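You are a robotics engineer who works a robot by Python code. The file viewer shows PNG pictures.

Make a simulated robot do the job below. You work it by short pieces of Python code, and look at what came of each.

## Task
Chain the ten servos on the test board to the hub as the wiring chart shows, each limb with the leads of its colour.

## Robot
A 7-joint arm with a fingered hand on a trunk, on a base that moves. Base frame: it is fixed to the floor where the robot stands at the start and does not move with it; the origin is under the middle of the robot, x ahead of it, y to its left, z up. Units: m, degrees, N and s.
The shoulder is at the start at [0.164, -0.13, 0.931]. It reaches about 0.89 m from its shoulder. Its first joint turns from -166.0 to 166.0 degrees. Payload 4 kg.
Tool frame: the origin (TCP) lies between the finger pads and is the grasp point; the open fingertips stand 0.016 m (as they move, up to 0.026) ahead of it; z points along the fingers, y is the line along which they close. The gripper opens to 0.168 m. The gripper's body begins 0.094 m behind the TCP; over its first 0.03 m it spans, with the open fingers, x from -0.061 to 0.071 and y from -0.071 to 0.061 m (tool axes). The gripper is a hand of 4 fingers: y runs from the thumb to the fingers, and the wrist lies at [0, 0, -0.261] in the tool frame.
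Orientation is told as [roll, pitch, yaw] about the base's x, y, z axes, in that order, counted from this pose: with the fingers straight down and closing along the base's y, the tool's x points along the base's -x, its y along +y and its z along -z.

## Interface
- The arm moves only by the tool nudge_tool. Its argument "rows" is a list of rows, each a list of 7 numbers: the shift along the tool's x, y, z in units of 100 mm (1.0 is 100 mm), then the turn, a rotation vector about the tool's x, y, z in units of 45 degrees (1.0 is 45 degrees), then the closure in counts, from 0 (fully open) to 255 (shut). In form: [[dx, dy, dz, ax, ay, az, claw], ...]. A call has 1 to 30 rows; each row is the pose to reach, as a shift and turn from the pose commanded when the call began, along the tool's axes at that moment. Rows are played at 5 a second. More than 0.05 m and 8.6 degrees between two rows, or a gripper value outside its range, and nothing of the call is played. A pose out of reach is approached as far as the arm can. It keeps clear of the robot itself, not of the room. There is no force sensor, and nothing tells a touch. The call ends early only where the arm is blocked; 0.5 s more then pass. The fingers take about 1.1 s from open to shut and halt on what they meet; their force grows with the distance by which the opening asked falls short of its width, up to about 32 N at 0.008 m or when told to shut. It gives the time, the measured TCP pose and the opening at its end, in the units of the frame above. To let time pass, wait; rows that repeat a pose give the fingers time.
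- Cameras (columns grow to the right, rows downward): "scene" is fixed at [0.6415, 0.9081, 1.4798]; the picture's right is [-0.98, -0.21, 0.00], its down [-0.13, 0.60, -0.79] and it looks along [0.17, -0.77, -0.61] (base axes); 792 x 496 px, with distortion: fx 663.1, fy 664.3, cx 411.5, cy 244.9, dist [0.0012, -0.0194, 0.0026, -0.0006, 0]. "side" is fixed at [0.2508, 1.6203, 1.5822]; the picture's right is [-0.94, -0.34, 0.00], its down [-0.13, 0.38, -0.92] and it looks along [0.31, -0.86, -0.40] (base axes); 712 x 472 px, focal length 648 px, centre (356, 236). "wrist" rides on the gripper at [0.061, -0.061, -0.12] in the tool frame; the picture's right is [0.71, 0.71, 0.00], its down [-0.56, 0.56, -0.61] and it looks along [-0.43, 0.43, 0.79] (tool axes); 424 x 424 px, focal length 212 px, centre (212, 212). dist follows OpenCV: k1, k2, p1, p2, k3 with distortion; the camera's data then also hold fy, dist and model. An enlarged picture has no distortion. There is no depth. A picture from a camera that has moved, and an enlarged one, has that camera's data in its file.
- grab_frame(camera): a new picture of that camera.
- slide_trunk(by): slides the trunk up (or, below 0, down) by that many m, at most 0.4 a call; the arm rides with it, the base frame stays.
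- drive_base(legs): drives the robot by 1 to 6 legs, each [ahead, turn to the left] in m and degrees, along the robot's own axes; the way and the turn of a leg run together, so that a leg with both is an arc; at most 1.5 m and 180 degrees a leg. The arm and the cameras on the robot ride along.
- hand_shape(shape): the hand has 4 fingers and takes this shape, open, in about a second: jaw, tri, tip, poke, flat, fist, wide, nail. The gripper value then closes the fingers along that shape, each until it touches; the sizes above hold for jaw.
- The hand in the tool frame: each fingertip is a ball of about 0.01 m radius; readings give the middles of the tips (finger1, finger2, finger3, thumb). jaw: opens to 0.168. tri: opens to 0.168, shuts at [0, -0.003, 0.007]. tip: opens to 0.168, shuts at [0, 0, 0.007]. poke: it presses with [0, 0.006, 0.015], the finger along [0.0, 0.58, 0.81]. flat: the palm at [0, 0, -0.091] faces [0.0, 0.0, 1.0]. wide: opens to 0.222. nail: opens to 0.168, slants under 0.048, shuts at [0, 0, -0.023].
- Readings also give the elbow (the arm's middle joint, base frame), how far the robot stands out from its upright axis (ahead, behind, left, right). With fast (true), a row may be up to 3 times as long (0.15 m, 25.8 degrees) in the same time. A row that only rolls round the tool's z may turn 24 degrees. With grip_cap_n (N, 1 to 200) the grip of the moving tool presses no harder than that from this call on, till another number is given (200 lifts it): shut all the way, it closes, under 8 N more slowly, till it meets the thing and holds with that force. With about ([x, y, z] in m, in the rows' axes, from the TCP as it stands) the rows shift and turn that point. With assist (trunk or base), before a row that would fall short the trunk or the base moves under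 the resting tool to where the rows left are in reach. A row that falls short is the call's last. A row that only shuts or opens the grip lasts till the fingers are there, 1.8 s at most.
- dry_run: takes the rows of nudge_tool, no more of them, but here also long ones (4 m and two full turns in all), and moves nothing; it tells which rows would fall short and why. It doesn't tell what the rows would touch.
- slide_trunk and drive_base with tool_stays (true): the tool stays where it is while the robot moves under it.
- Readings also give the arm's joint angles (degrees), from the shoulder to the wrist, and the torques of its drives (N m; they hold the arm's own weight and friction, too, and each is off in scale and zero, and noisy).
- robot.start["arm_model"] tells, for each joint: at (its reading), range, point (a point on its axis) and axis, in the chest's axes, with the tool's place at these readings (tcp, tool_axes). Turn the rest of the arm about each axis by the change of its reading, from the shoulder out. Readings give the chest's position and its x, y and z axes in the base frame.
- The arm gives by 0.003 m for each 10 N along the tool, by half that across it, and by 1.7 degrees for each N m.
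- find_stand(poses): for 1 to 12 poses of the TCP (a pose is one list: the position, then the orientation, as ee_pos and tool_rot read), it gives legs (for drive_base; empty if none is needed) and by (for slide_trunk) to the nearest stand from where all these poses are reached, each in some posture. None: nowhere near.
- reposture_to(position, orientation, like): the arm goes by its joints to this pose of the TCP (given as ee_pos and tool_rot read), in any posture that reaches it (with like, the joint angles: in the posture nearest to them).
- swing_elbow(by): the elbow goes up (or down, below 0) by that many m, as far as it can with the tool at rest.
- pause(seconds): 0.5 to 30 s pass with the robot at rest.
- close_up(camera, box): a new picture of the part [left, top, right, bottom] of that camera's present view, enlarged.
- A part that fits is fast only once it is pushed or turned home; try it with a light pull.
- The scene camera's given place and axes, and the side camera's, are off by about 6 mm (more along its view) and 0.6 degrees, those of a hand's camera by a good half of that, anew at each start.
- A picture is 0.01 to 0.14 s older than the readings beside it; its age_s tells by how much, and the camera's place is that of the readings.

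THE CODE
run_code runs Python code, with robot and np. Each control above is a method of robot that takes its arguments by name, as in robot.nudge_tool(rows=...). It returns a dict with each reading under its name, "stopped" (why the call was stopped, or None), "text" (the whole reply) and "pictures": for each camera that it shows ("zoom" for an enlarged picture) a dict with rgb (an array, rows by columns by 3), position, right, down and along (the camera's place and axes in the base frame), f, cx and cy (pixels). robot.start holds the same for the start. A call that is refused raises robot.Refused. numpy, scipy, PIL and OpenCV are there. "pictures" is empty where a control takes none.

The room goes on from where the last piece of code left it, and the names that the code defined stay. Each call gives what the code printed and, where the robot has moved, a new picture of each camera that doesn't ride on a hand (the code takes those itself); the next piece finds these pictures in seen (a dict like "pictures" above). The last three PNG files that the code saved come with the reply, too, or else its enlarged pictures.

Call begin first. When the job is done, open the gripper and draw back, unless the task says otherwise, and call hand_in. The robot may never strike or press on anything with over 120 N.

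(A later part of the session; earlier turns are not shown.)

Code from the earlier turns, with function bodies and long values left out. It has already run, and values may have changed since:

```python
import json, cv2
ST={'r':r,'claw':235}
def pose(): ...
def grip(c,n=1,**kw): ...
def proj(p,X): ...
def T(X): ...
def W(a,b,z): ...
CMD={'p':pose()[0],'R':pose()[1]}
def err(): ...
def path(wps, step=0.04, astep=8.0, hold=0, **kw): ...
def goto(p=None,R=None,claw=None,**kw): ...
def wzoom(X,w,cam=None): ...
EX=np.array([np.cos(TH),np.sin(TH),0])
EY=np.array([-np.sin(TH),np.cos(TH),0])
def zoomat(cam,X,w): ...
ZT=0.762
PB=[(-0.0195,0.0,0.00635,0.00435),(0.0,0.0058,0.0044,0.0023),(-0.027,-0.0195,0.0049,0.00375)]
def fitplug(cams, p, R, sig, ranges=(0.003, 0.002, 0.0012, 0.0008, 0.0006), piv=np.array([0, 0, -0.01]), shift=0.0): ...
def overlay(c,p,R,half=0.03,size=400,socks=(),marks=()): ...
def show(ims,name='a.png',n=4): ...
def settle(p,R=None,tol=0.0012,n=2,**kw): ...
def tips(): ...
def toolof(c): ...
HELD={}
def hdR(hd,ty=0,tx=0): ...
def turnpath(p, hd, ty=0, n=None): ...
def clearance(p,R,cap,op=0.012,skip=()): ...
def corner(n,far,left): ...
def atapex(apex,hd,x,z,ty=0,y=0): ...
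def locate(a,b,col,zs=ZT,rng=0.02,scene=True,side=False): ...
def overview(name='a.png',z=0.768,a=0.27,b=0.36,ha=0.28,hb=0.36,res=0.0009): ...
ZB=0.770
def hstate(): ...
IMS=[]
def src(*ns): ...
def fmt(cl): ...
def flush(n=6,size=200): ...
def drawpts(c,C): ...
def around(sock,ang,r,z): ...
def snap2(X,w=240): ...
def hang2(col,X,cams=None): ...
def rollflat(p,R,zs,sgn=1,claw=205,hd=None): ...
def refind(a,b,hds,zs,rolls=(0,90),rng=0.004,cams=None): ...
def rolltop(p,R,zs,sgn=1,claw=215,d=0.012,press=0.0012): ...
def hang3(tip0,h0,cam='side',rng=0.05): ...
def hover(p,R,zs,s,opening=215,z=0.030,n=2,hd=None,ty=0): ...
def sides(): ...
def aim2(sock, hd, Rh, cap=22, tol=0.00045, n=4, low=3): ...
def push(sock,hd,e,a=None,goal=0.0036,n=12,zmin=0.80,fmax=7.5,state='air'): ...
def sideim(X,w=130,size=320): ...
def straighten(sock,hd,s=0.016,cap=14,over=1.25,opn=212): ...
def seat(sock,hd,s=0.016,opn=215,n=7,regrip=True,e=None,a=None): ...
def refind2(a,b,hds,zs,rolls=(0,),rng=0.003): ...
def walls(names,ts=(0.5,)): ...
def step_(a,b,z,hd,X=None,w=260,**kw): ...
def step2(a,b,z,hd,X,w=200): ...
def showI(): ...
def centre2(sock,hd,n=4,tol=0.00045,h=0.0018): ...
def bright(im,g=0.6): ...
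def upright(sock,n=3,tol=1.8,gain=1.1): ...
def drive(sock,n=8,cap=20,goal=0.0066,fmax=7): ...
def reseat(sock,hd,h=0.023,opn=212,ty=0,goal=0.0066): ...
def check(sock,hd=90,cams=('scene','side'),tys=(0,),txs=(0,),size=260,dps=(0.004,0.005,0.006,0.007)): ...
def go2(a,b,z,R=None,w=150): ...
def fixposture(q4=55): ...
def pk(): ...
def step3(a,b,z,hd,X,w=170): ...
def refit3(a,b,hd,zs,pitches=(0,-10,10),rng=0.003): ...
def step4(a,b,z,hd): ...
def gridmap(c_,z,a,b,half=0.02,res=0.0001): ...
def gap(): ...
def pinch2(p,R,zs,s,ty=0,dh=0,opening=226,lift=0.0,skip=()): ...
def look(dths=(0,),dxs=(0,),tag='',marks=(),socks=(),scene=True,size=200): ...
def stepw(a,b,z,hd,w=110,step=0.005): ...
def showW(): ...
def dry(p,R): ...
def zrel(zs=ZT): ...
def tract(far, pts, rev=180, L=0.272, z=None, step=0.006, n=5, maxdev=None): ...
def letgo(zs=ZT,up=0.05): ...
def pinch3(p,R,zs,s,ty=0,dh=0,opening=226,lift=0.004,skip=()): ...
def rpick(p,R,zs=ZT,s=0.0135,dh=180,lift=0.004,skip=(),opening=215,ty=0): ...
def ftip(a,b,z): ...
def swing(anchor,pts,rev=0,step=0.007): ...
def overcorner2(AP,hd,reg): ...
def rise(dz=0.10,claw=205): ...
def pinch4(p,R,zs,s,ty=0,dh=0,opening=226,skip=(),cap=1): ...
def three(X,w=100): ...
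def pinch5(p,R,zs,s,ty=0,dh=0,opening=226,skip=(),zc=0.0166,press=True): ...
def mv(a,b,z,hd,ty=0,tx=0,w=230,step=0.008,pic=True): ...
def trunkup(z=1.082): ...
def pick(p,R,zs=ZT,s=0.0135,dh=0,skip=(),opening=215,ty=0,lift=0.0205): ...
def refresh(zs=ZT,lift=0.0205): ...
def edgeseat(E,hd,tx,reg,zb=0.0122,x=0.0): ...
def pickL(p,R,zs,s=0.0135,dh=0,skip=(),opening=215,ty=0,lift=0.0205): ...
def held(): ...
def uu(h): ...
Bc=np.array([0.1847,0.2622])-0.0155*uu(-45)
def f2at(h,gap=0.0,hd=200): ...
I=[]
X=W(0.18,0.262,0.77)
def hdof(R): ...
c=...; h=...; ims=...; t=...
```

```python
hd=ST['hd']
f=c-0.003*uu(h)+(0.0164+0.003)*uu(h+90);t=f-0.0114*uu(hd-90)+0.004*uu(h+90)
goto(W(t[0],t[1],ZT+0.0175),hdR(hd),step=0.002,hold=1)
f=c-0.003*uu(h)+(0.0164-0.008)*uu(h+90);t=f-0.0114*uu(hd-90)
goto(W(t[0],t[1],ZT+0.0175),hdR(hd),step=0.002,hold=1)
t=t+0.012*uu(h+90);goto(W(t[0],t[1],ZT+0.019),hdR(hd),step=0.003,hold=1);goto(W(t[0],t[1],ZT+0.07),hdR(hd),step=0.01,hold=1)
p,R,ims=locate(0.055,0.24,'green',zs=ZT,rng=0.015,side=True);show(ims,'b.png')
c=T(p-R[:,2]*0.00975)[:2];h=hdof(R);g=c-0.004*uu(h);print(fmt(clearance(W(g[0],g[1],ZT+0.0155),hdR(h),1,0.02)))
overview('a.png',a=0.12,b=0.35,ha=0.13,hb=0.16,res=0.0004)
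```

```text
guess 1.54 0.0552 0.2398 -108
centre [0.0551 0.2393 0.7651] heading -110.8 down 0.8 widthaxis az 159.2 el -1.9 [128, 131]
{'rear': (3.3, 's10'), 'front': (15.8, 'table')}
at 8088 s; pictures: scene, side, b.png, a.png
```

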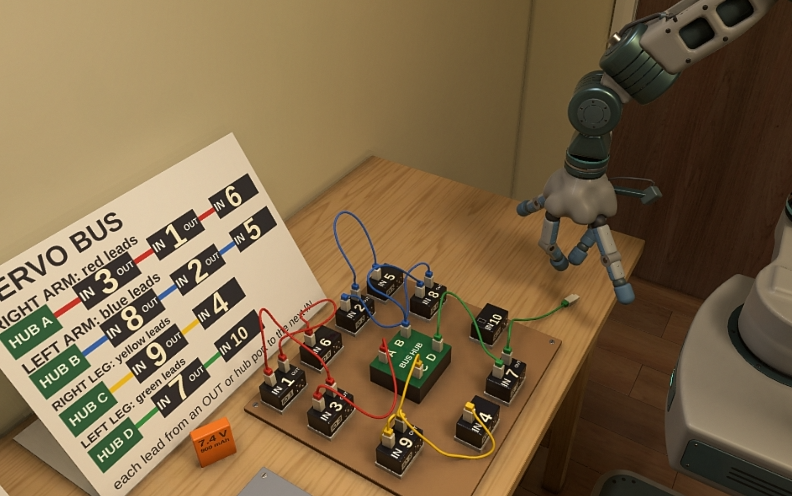

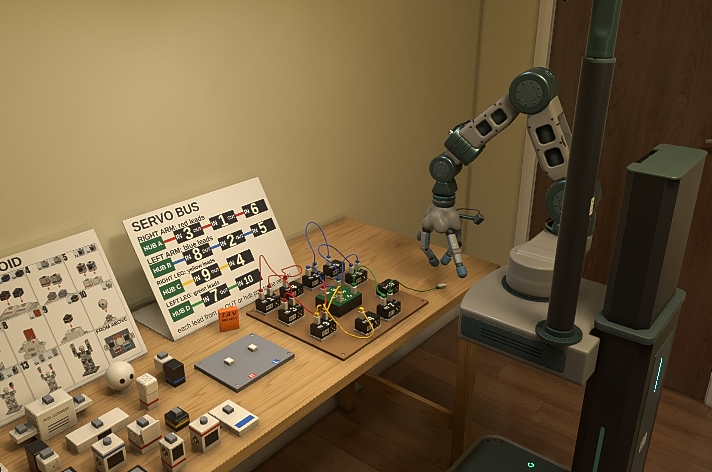

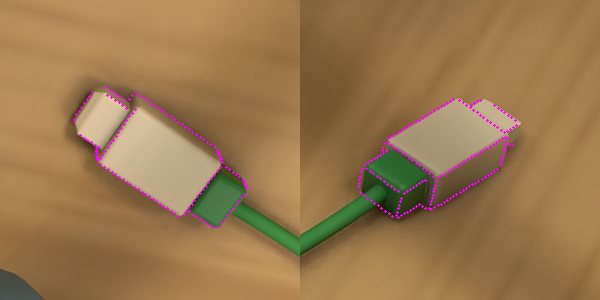

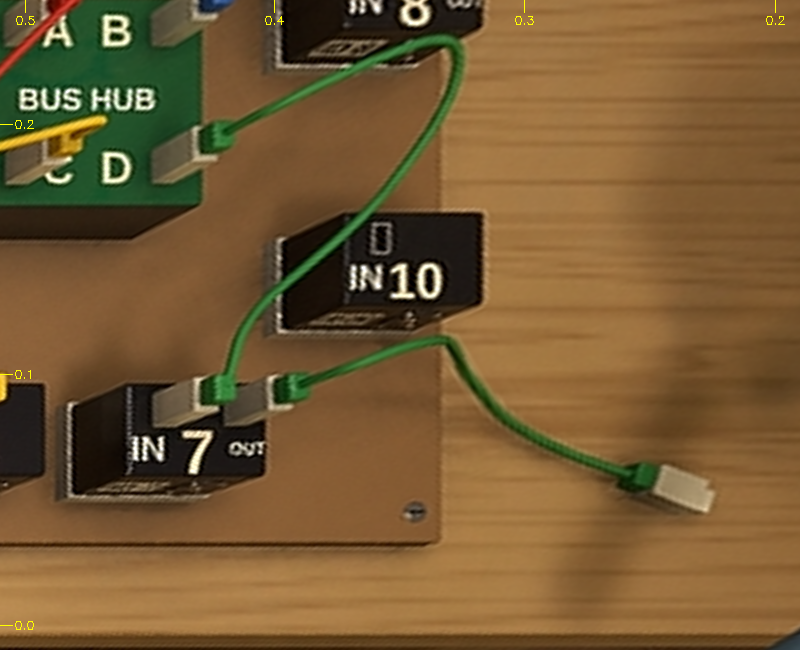

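```python
goto(np.r_[CMD['p'][:2],0.89],step=0.012,claw=200)
path(turnpath(W(g[0],g[1],0.89),h),hold=1)
print(ST['r']["joints allow a turn about the tool's z of"],ST['hd'])
I=[];X=W(0.08,0.33,0.80)
settle(W(g[0]-0.003,g[1],0.84),hdR(h),claw=215,step=0.008);I.append(snap2(X,260))
settle(W(g[0]-0.003,g[1],0.81),hdR(h),step=0.005);I.append(snap2(X,260))
p,R,ims=refind(c[0],c[1],(h,),ZT,rolls=(0,),rng=0.003);show(ims,'b.png');showI()
c=T(p-R[:,2]*0.00975)[:2];h=hdof(R);g=c-0.004*uu(h);print(fmt(clearance(W(g[0],g[1],ZT+0.0155),hdR(h),1,0.02)))
```

```text
[320.0, -30.0] 249.2399490752923
centre [0.0551 0.2393 0.7647] heading -110.9 down 0.1 widthaxis az 159.1 el 0.6 [142, 136, 129]
{'rear': (2.9, 's10'), 'front': (15.8, 'table')}
at 8103 s; pictures: scene, side, b.png, a.png
```

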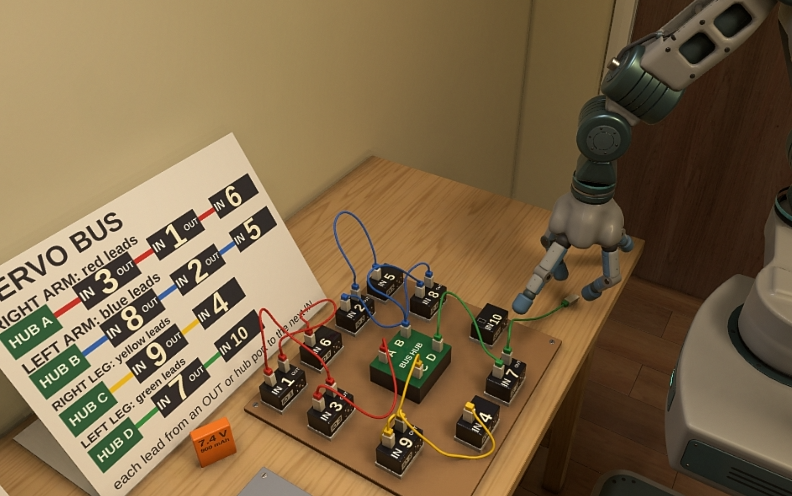

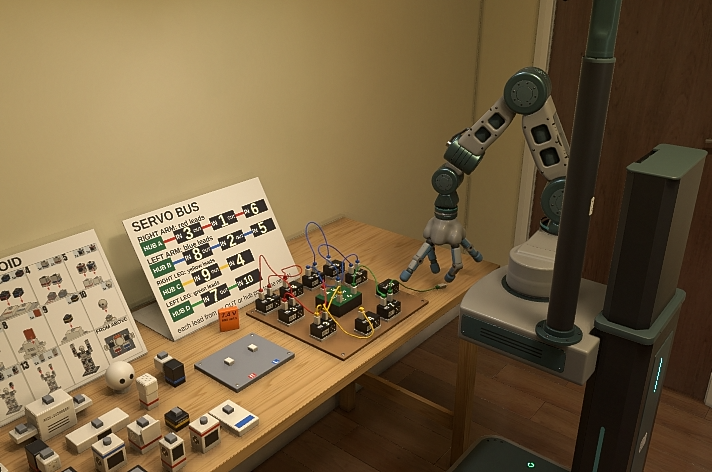

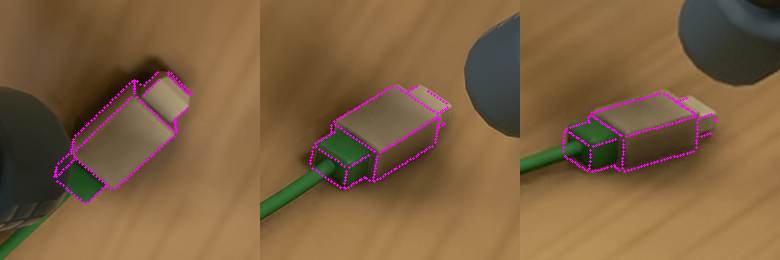

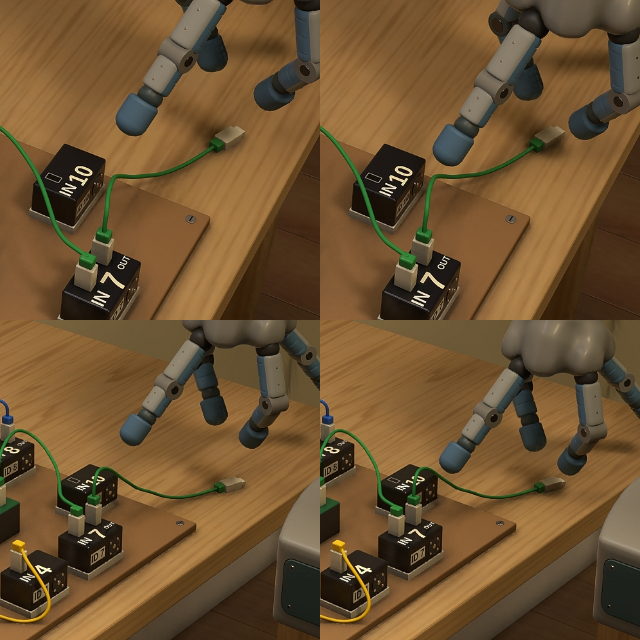

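```python
def greenmask(c):
    im=c['rgb'].astype(float);return np.clip((im[...,1]-np.maximum(im[...,0],im[...,2])-6)/25,0,1)
def cord3(bs,ar,zr,X,w=200):
    cs=[zoomat('scene',X,w),zoomat('side',X,w*0.7)];M=[cv2.GaussianBlur(greenmask(c),(0,0),2) for c in cs]
    A,Z=np.meshgrid(np.arange(*ar,0.001),np.arange(*zr,0.001))
    for b in bs:
        P=np.array([W(a,b,z) for a,z in zip(A.ravel(),Z.ravel())]);s=np.ones(len(P))
        for c,m in zip(cs,M):
            uv=proj(c,P);u=np.clip(uv[:,0].round().astype(int),0,m.shape[1]-1);v=np.clip(uv[:,1].round().astype(int),0,m.shape[0]-1);s*=m[v,u]
        k=s.argmax();print('b %.3f a %.3f z %.3f score %.2f'%(b,A.ravel()[k],Z.ravel()[k],s[k]))
cord3(np.arange(0.27,0.44,0.015),(0.04,0.13),(0.762,0.87),W(0.08,0.35,0.81))
```

```text
b 0.270 a 0.066 z 0.766 score 0.66
b 0.285 a 0.071 z 0.767 score 0.64
b 0.300 a 0.077 z 0.769 score 0.62
b 0.315 a 0.081 z 0.775 score 0.54
b 0.330 a 0.086 z 0.783 score 0.51
b 0.345 a 0.092 z 0.791 score 0.51
b 0.360 a 0.094 z 0.802 score 0.51
b 0.375 a 0.093 z 0.815 score 0.53
b 0.390 a 0.092 z 0.827 score 0.58
b 0.405 a 0.089 z 0.838 score 0.66
b 0.420 a 0.127 z 0.797 score 0.91
b 0.435 a 0.082 z 0.818 score 0.98
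at 8105 s; pictures: 13959_zoom.png, 13960_zoom.png
```

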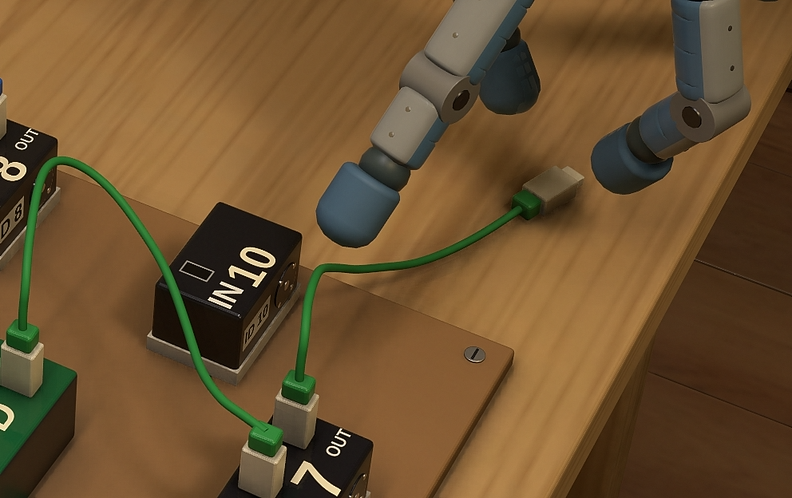

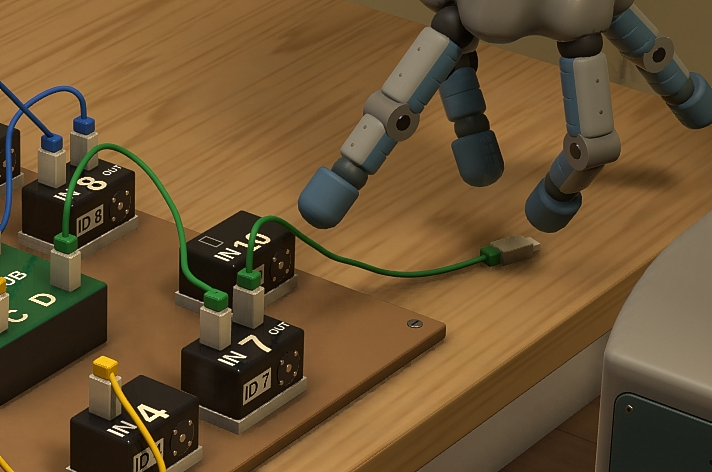

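```python
I=[];X=W(0.08,0.33,0.80)
goto(W(g[0]+0.010,g[1]-0.022,0.81),hdR(h),step=0.005)
goto(W(g[0]+0.010,g[1]-0.022,ZT+0.029),hdR(h),step=0.004,hold=1);I.append(snap2(X,260))
goto(W(g[0]+0.000,g[1]-0.010,ZT+0.029),hdR(h),step=0.003)
goto(W(g[0]-0.001,g[1],ZT+0.029),hdR(h),step=0.003,hold=1);I.append(snap2(X,260))
p,R,ims=refind(c[0],c[1],(h,),ZT,rolls=(0,),rng=0.003);show(ims,'b.png');showI()
c=T(p-R[:,2]*0.00975)[:2];h=hdof(R);g=c-0.004*uu(h);print(fmt(clearance(W(g[0],g[1],ZT+0.0155),hdR(h),1,0.02)))
```

```text
centre [0.0548 0.2379 0.764 ] heading -110.8 down -0.4 widthaxis az 159.2 el 0.3 [149, 118, 93]
{'rear': (3.4, 's10'), 'front': (15.8, 'table')}
at 8118 s; pictures: scene, side, b.png, a.png
```

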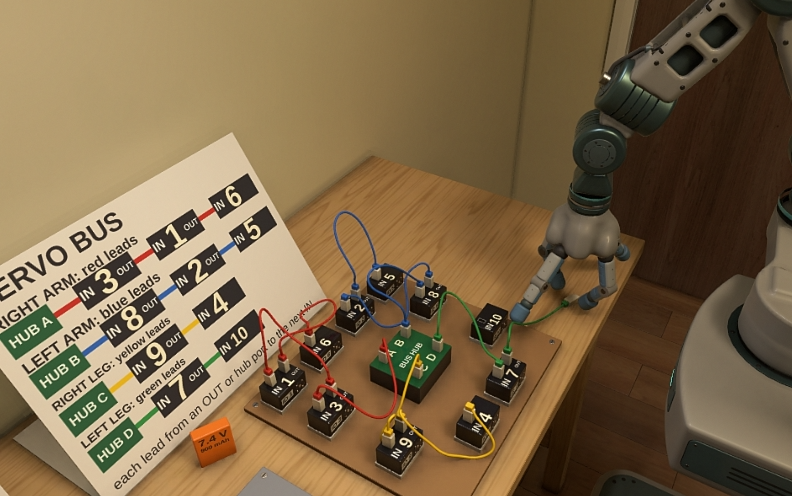

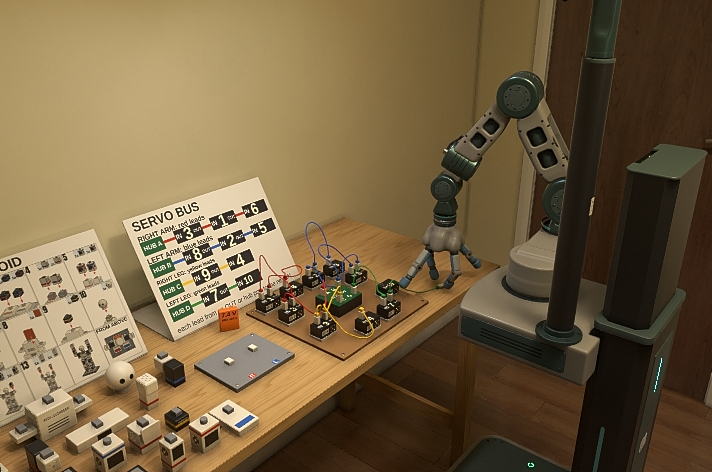

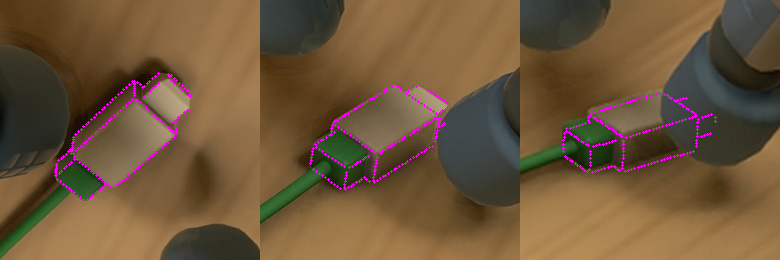

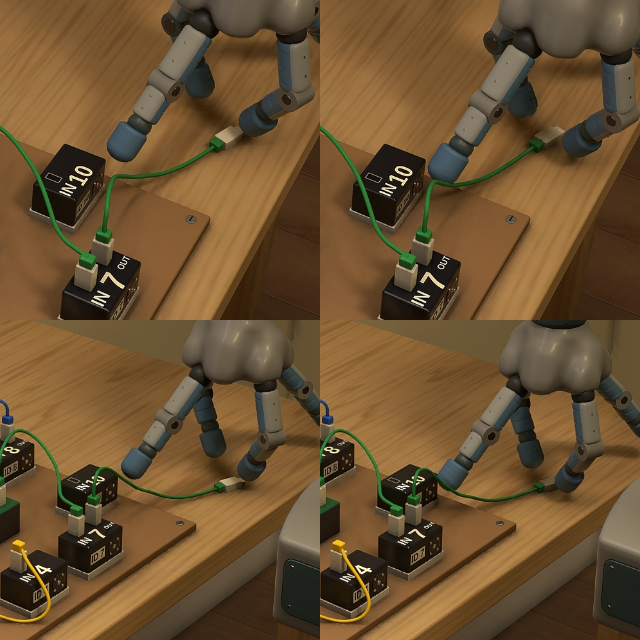

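```python
I=[]
G=pinch5(p,R,ZT,0.0140)
for k in range(2):
    if ST['r']['grip_width']<0.0145 and gap()<0.032: break
    goto(CMD['p']+[0,0,0.0005],hold=3);print('  up',zrel(ZT),tips())
goto(G+[0,0,ZT+0.0136],step=0.0012,hold=2);print('pressed',zrel(ZT),np.round(err()[:3],1),tips())
goto(G+[0,0,ZT+0.0205],step=0.001,hold=1);held();print('lifted',tips())
ST['reg']=None;look((0,8),(0,0.002,-0.002),tag='picked');flush(1,size=260)
I.append(snap2(X,260));I.append(snap2(W(0.095,0.35,0.79),110));show([i[0] for i in I]+[i[1] for i in I],'b.png',n=2)
```

```text
{'rear': (3.4, 's10'), 'front': (15.8, 'table')}
closed at 17.3 [-0.2 -0.6  0.7] w 3.5 side x 122 z -10.7 | f2 [-0.2 14.2  8.1] th [  0.  -13.1   8.3]
pressed 16.7 [-0.6 -0.6  3.1] w 3.5 side x 122 z -10.7 | f2 [-0.2 14.2  8.1] th [  0.  -13.1   8.3]
lifted w 3.2 side x 122 z -10.7 | f2 [ 0.2 15.   8.2] th [  0.  -13.1   8.3]
picked piv -0 s 13.4 off 10.0 lean -0 tw -0 y -0.5 [105, 75] w 3.2
at 8133 s; pictures: scene, side, a.png, b.png
```

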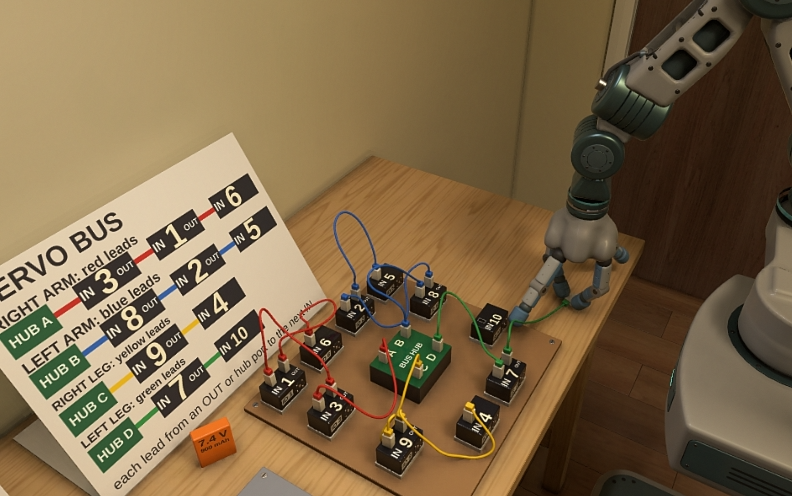

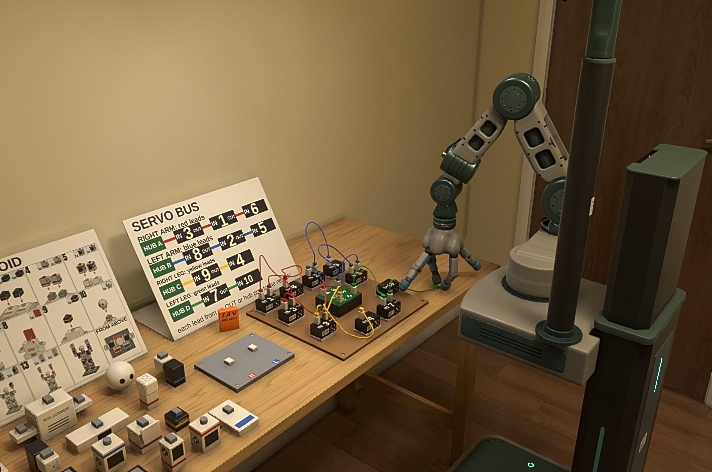

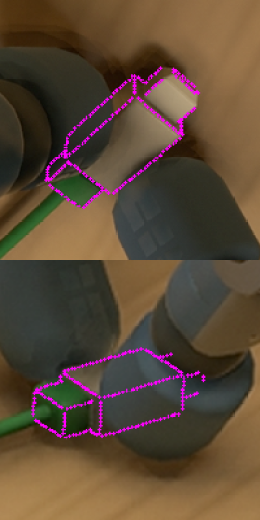

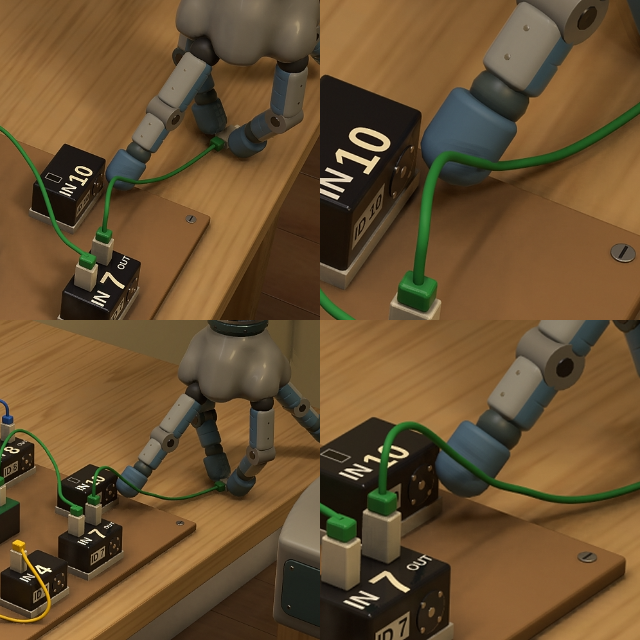

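```python
goto(G+[0,0,ZT+0.0245],step=0.001,hold=2);print(tips(),zrel(ZT))
look((0,8),(0,0.002,-0.002,-0.004),tag='up');flush(1,size=300)
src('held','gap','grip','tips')
```

```text
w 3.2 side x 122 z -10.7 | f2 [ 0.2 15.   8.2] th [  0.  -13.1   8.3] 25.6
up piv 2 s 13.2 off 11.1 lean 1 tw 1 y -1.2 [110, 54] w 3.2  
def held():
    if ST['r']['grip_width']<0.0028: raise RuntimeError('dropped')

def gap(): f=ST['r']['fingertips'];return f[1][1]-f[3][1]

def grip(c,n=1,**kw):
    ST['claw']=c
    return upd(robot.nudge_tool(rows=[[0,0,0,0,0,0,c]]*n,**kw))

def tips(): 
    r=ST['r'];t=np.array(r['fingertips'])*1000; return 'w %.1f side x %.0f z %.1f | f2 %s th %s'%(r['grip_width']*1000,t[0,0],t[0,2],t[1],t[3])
at 8135 s; pictures: scene, side, a.png
```

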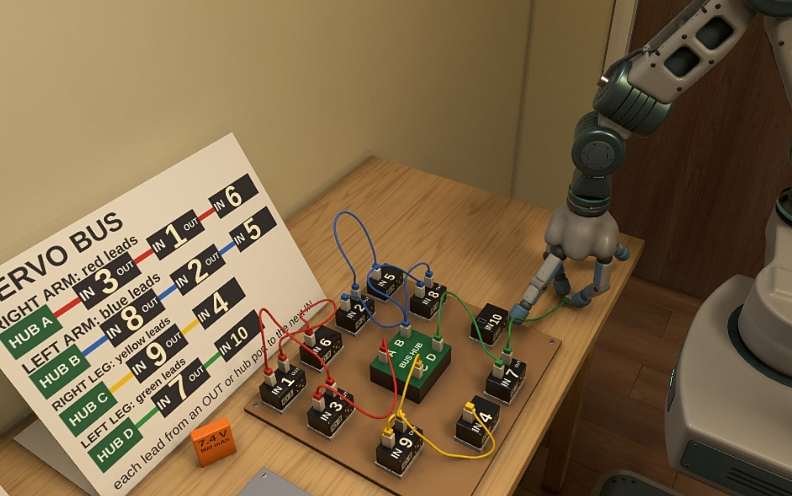

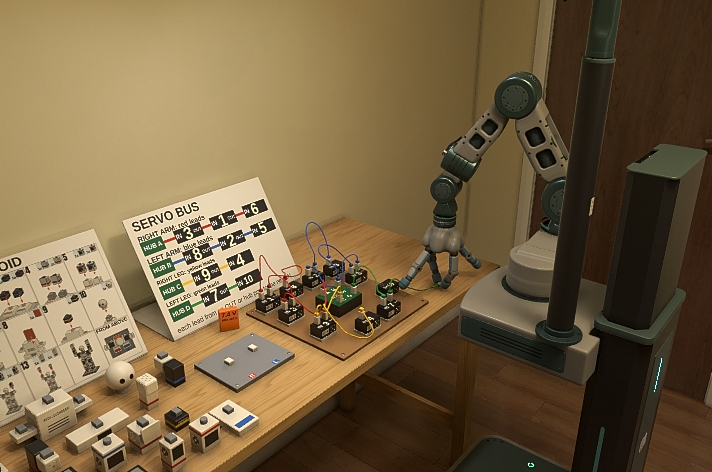

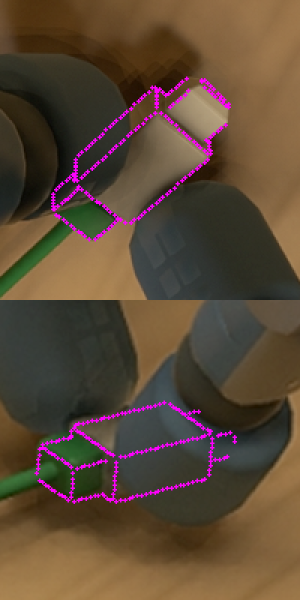

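```python
def look3(tag='',dxs=(0,0.002,-0.002,0.004),size=260):
    p,R=pose();X=p+R@[0.004,0,0.012];cs=[wzoom(X,105),zoomat('scene',X,110),zoomat('side',X,100)];pt,Rt=toolof(cs[0]);res=[]
    for dx in dxs:
        p,R=HELD['p']+HELD['R'][:,0]*dx,HELD['R']
        res.append(fitplug(cs,pt+Rt@p,Rt@R,[0.002,0.0008,0.002,0.07,0.15,0.07],ranges=(0.002,0.0013,0.0009,0.0007),shift=0.001))
    for o in res: print(np.round(T(o[0]),4),o[2])
    p,R,q,x=max(res,key=lambda o:sum(o[2]))
    HELD['p'],HELD['R'],HELD['q']=Rt.T@(p-pt),Rt.T@R,q;HELD['pt'],HELD['Rt']=pt,Rt
    h=hstate();print(tag,'piv %.0f s %.1f off %.1f lean %.0f tw %.0f y %.1f'%(h[0],h[1]*1000,h[2]*1000,h[3],h[4],h[5]*1000),q)
    IMS.append([overlay(c,p,R,size=size,half=0.025) for c in cs])
look3('3cam');flush(1,size=300);print(ST['r']['text'][:400])
```

```text
[0.0507 0.229  0.7711] [94, 73, 64]
[0.0508 0.229  0.7713] [95, 74, 62]
[0.0507 0.2291 0.771 ] [94, 73, 59]
[0.0511 0.2284 0.7723] [94, 37, 56]
3cam piv 0 s 13.1 off 10.8 lean -0 tw 1 y -1.0 [94, 73, 64]
time: 8134.7
ee_pos: [0.561, 0.0836, 0.7876]
tool_rot: [0.2, -0.1, 49.8]
grip_width: 0.0032
shape: tip
fingertips: [[0.1221, 0.0003, -0.0107], [0.0002, 0.015, 0.0082], [-0.1227, 0.0003, -0.011], [0.0, -0.0131, 0.0083]]
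joint angles: [84.3, -100.1, 23.9, 130.7, -0.2, 25.6, -143.1]
joint torques: [-0.16, 0.57, -12.01, -2.95, 0.1, 0.05, -0.1]
elbow: [0.4072, 0.093, 1.2901]
joints allow a turn about t
at 8135 s; pictures: a.png
```

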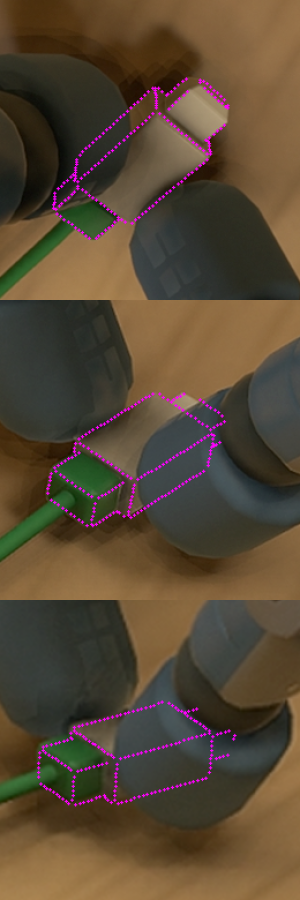

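```python
goto(G+[0,0,ZT+0.0185],step=0.002,hold=2);grip(226,3);goto(G+[0,0,ZT+0.029],step=0.004,hold=1)
p,R,ims=refind(c[0],c[1],(h,),ZT,rolls=(0,),rng=0.002);show(ims,'b.png')
G=pinch5(p,R,ZT,0.0140,zc=0.0176)
print(tips())
```

```text
centre [0.0546 0.2382 0.7647] heading -109.7 down -0.2 widthaxis az 160.3 el -0.8 [137, 97, 79]
{'rear': (5.8, 's10'), 'front': (15.8, 'table')}
closed at 17.3 [ 1.7 -0.1 -0.3] w 8.9 side x 121 z -9.7 | f2 [-0.3 14.6  7.6] th [  0.1 -13.4   6.6]
w 8.9 side x 121 z -9.7 | f2 [-0.3 14.6  7.6] th [  0.1 -13.4   6.6]
at 8144 s; pictures: scene, side, b.png
```

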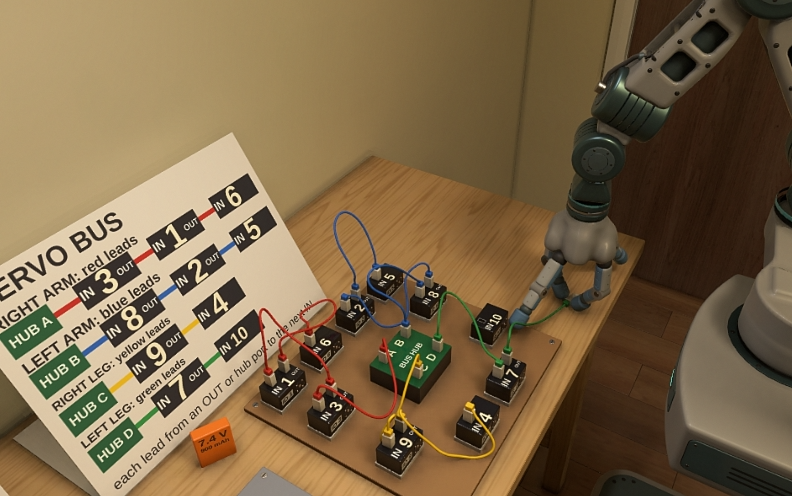

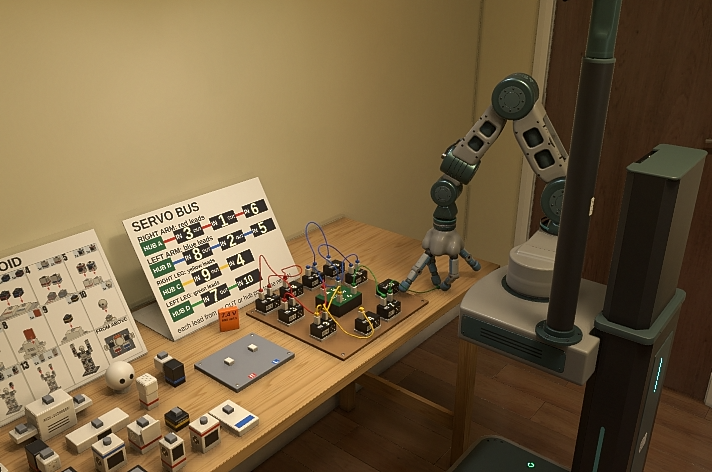

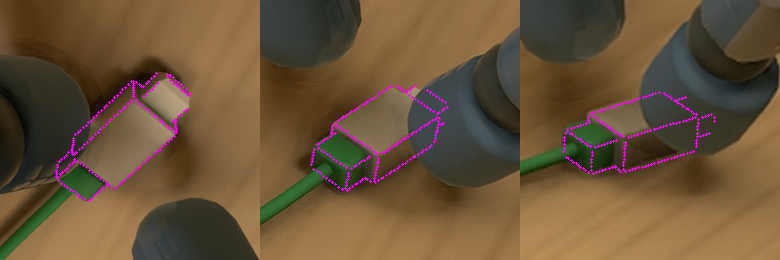

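```python
goto(G+[0,0,ZT+0.0134],step=0.0012,hold=2);print('pressed',zrel(ZT),np.round(err()[:3],1),tips())
goto(G+[0,0,ZT+0.0205],step=0.001,hold=1);held();print('lifted',tips())
look3('picked',dxs=(0,-0.002));flush(1,size=260)
```

```text
pressed 16.4 [0.1 0.4 3. ] w 9.1 side x 120 z -9.3 | f2 [-0.3 14.6  7.6] th [  0.1 -13.4   6.6]
lifted w 8.7 side x 120 z -9.3 | f2 [-0.3 14.6  7.6] th [  0.1 -13.4   6.6]
[0.0517 0.2272 0.7677] [116, 44, 58]
[0.0516 0.2274 0.7672] [115, 71, 67]
picked piv 1 s 16.2 off 9.3 lean -1 tw 1 y -1.0 [115, 71, 67]
at 8147 s; pictures: scene, side, a.png
```

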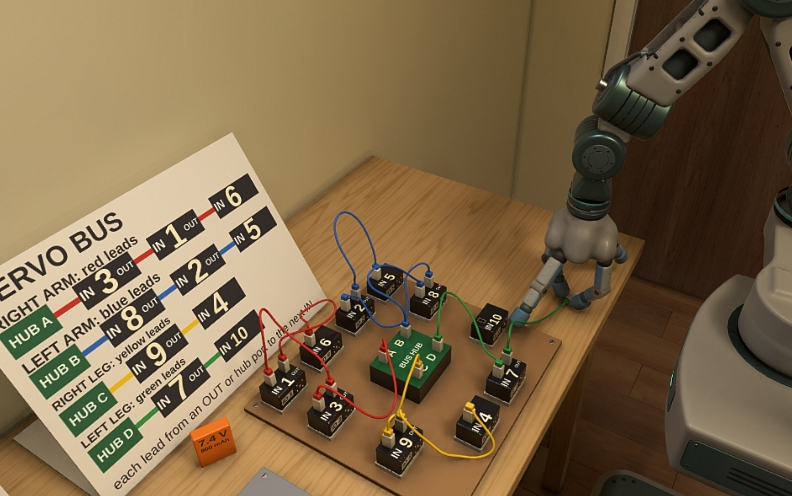

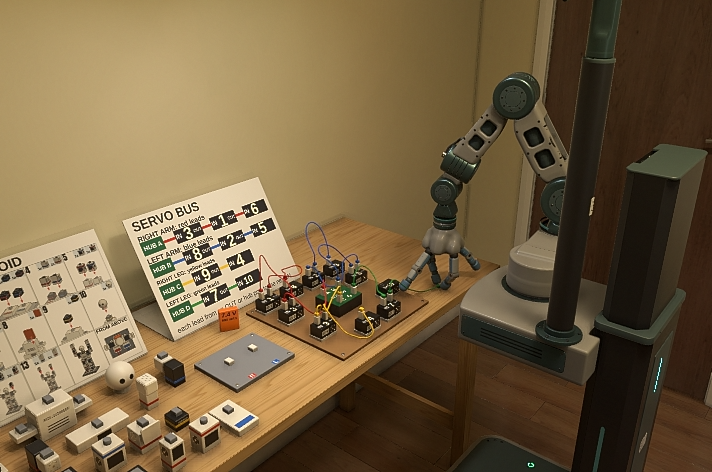

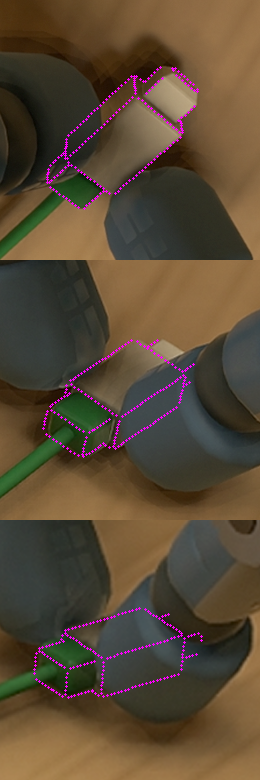

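```python
I=[];X=W(0.08,0.35,0.80)
for (a_,b_,hd_) in ((0.070,0.245,257),(0.087,0.252,266),(0.087,0.275,266),(0.087,0.298,266)):
    print(fmt(clearance(W(a_,b_,ZT+0.0155),hdR(hd_),1,0.012)))
    mv(a_,b_,ZT+0.0205,hd_,step=0.004,w=280)
    if b_>0.25: refresh()
print(tips());showI()
```

```text
{'rear': (5.2, 's10'), 'front': (15.8, 'table')}
{'rear': (6.6, 's10'), 'front': (15.8, 'table')}
{'rear': (6.6, 's10'), 'front': (15.8, 'table')}
{'rear': (7.3, 's10'), 'front': (15.8, 'table')}
w 8.7 side x 120 z -9.3 | f2 [-0.3 14.6  7.6] th [  0.1 -13.4   6.6]
at 8161 s; pictures: scene, side, a.png
```

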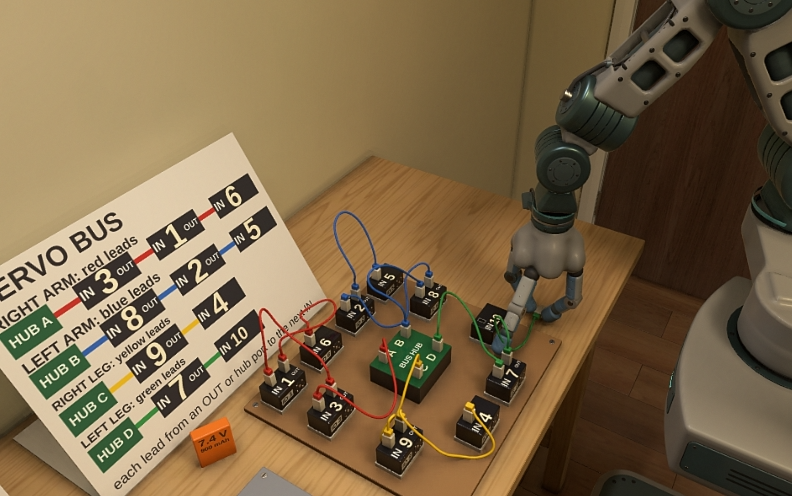

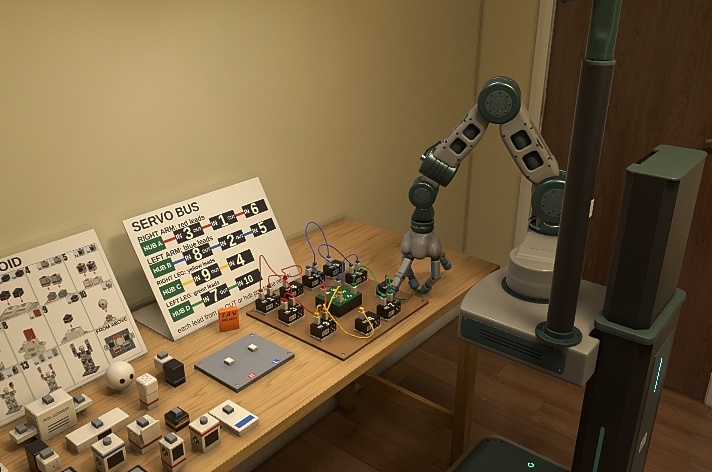

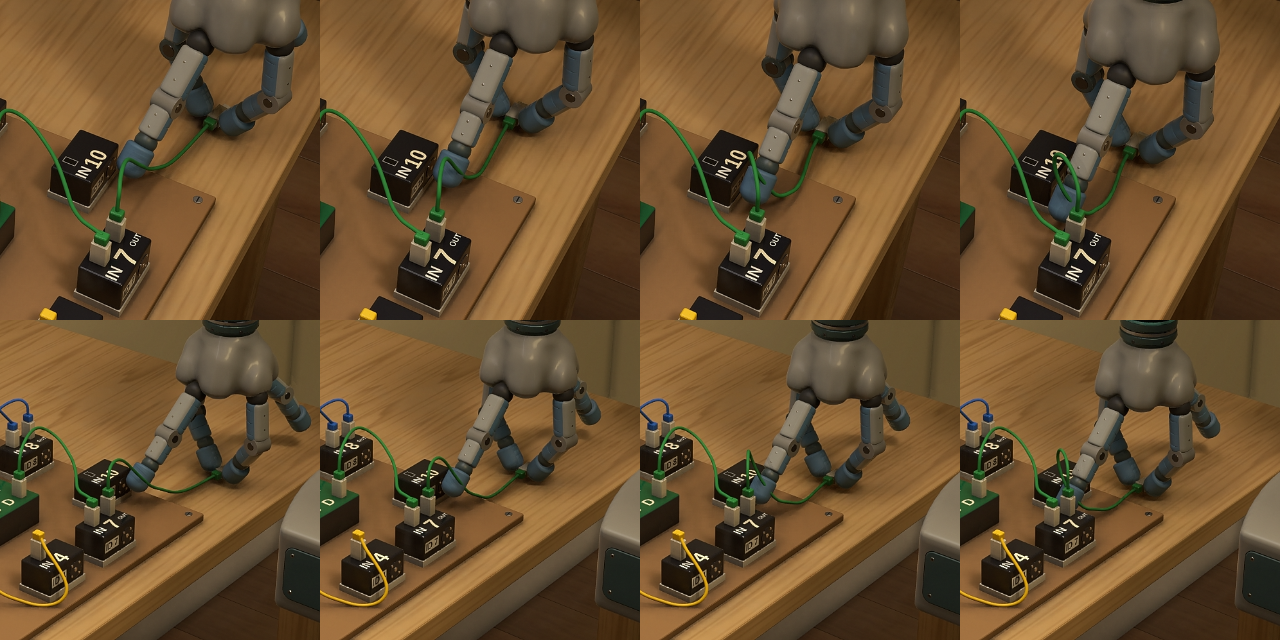

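```python
I=[];X=W(0.085,0.40,0.81)
mv(0.089,0.305,ZT+0.028,266,step=0.003,pic=False)
mv(0.094,0.3248,ZT+0.028,266,step=0.003,w=260)
print(tips(),np.round(err()[:3],1))
EDGE=W(0.095,0.335,ZB)
ST['reg']='10i';look((0,8),(0,0.002,-0.002),tag='edge',marks=[EDGE]);flush(1,size=280)
show([I[0][0],I[0][1]],'b.png');print(PB)
```

```text
w 8.7 side x 120 z -9.3 | f2 [-0.3 14.6  7.6] th [  0.1 -13.4   6.6] [ 0.8 -0.4 -0.2]
edge piv 1 s 16.5 off 8.8 lean -1 tw -1 y -0.5 [98, 97, 62] w 8.7 NOREG apex [ -6.6   0.1 -25.7]
[(-0.02, 0.0, 0.0065, 0.0043), (0.0, 0.0058, 0.0044, 0.0023), (-0.0275, -0.02, 0.0049, 0.00325)]
at 8164 s; pictures: scene, side, a.png, b.png
```

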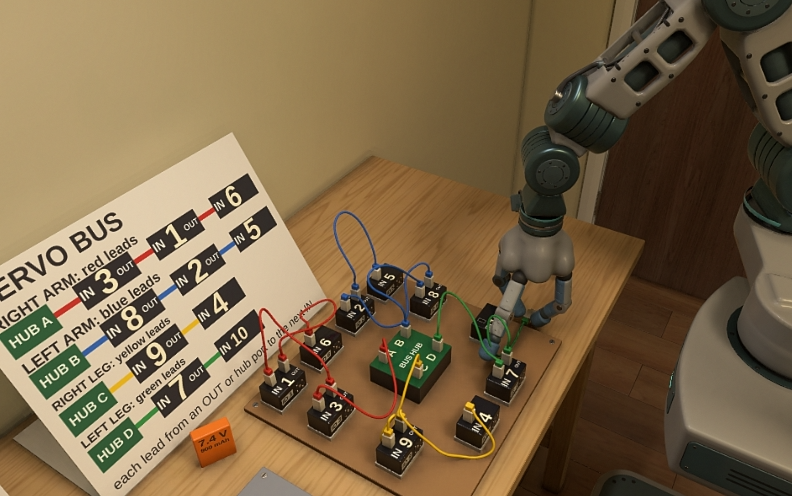

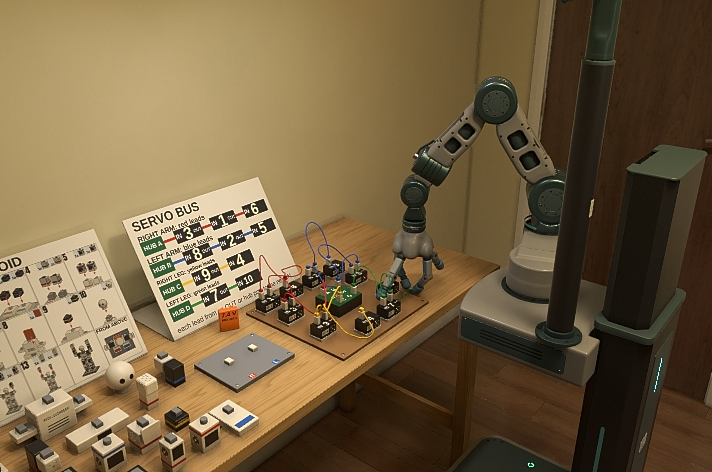

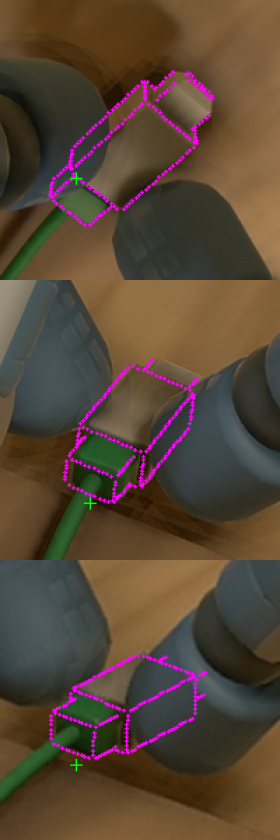

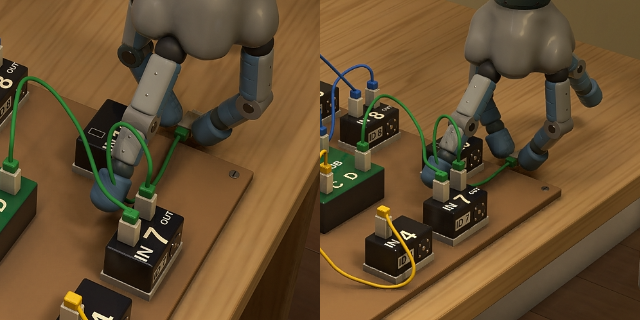

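```python
for b_,z_ in ((0.3252,.0225),(0.3248,.0200),(0.3240,.0178),(0.3230,.0160)):
    goto(W(0.094,b_,ZT+z_),hdR(266),step=0.0012,hold=1);held()
    look((2,9),(0,0.002),tag='%.1f'%(z_*1000),marks=[EDGE]);print('    ',zrel(ZT),np.round(err()[:3],1),tips())
flush(4,size=240)
```

```text
22.5 piv 9 s 17.1 off 8.5 lean -1 tw -2 y -0.3 [85, 82, 63] w 8.7 NOREG apex [ -4.1  -1.7 -25.1]
     24.5 [ 0.3 -1.8  2. ] w 8.7 side x 120 z -9.3 | f2 [-0.3 14.6  7.6] th [  0.1 -13.4   6.6]
20.0 piv 19 s 18.6 off 6.1 lean -1 tw -2 y -0.3 [109, 73, 47] w 8.7 NOREG apex [ -3.8  -1.  -25.8]
     21.2 [-0.5  1.8  1.2] w 8.7 side x 120 z -9.3 | f2 [-0.3 14.6  7.6] th [  0.1 -13.4   6.6]
17.8 piv 20 s 17.9 off 5.4 lean -1 tw -2 y -0.8 [112, 84, 44] w 8.7 NOREG apex [ -4.   -0.8 -25.4]
     18.5 [0.9 0.9 0.7] w 8.7 side x 120 z -9.3 | f2 [-0.3 14.6  7.6] th [  0.1 -13.4   6.6]
16.0 piv 20 s 16.8 off 4.0 lean -2 tw -3 y -0.7 [116, 94, 26] w 8.7 NOREG apex [ -3.2  -0.8 -25.5]
     17.0 [-0.   0.8  1. ] w 8.7 side x 120 z -9.3 | f2 [-0.3 14.6  7.6] th [  0.1 -13.4   6.6]
at 8168 s; pictures: scene, side, a.png
```

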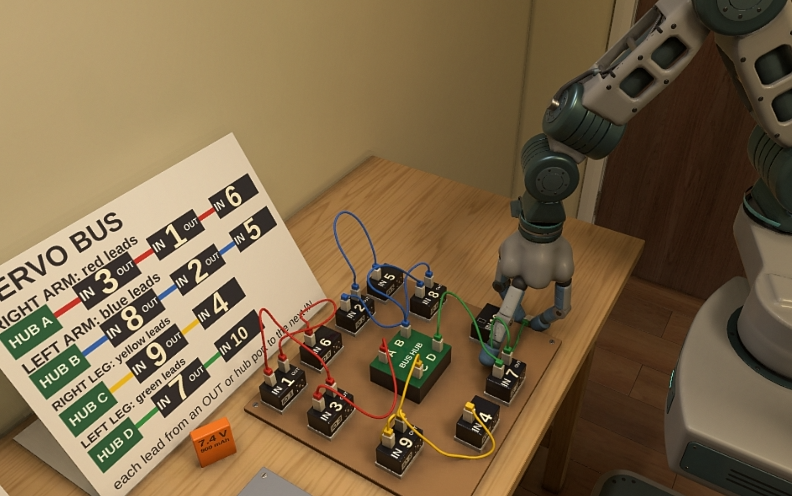

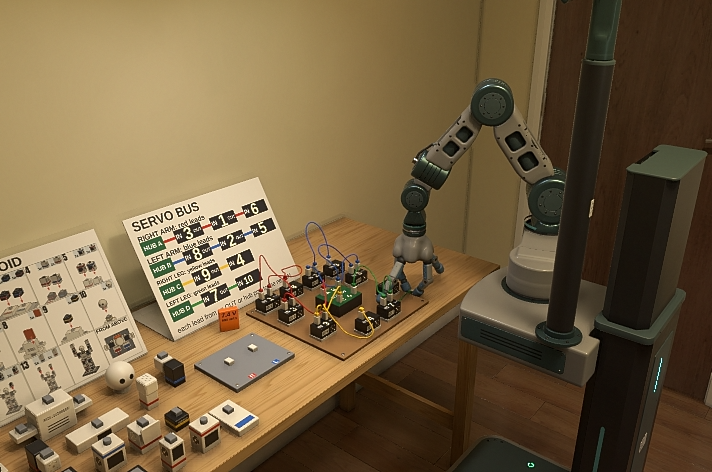

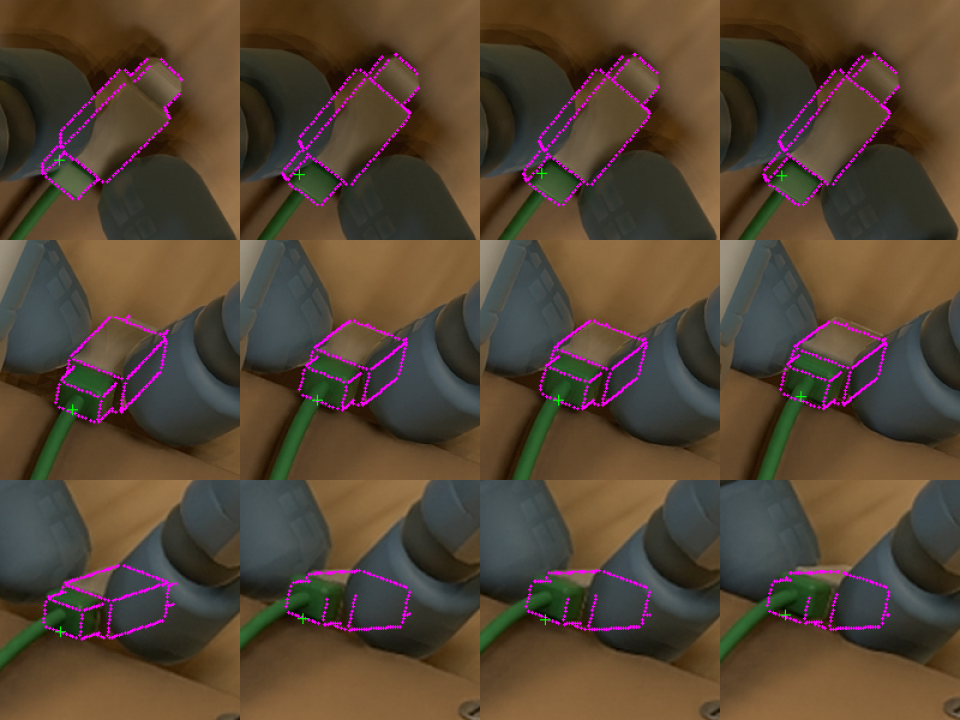

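```python
goto(W(0.094,0.3226,ZT+0.0148),hdR(266),step=0.0012,hold=1);held()
goto(W(0.094,0.3226,ZT+0.0182),hdR(266),step=0.0015,hold=1)
grip(255,3,grip_cap_n=2);ST['cap']=2
goto(W(0.093,0.320,ZT+0.032),hdR(266),step=0.003,hold=1);held()
look((0,-6),(0,0.002),tag='lifted');print(tips());flush(1,size=260)
AP=corner('s10',0,0)
for hd in (210,215,220,225,230):
    print(hd,[fmt(clearance(*atapex(AP,hd,x,z),c)) for x,z,c in((-0.004,0.018,2),(-0.008,0.012,3),(-0.009,0.004,3))])
```

```text
lifted piv 17 s 16.4 off 4.6 lean -2 tw -1 y -1.0 [97, 99, 71] w 7.5 NOREG 
w 7.5 side x 118 z -7.4 | f2 [-0.3 14.6  7.6] th [  0.1 -13.4   6.6]
210 [{'rear': (15.6, 'plug8i'), 'pinch': (7.0, 's10')}, {'rear': (11.8, 's8'), 'pinch': (5.8, 's10')}, {'rear': (7.8, 's8'), 'pinch': (4.3, 's10')}]
215 [{'rear': (20.7, 's8'), 'pinch': (7.7, 's10')}, {'rear': (15.8, 's8'), 'pinch': (6.6, 's10')}, {'rear': (12.5, 's8'), 'pinch': (5.2, 's10')}]
220 [{'rear': (26.6, 's8'), 'pinch': (8.5, 's10')}, {'rear': (21.9, 's8'), 'pinch': (7.4, 's10')}, {'rear': (19.2, 's8'), 'pinch': (6.0, 's10')}]
225 [{'rear': (27.1, 'hub'), 'pinch': (9.1, 's10')}, {'rear': (27.3, 'hub'), 'pinch': (8.0, 's10')}, {'rear': (25.3, 'hub'), 'pinch': (6.6, 's10')}]
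230 [{'rear': (22.8, 'hub'), 'pinch': (8.5, 's10')}, {'rear': (22.0, 'hub'), 'pinch': (7.4, 's10')}, {'rear': (19.6, 'hub'), 'pinch': (6.0, 's10')}]
at 8171 s; pictures: scene, side, a.png
```

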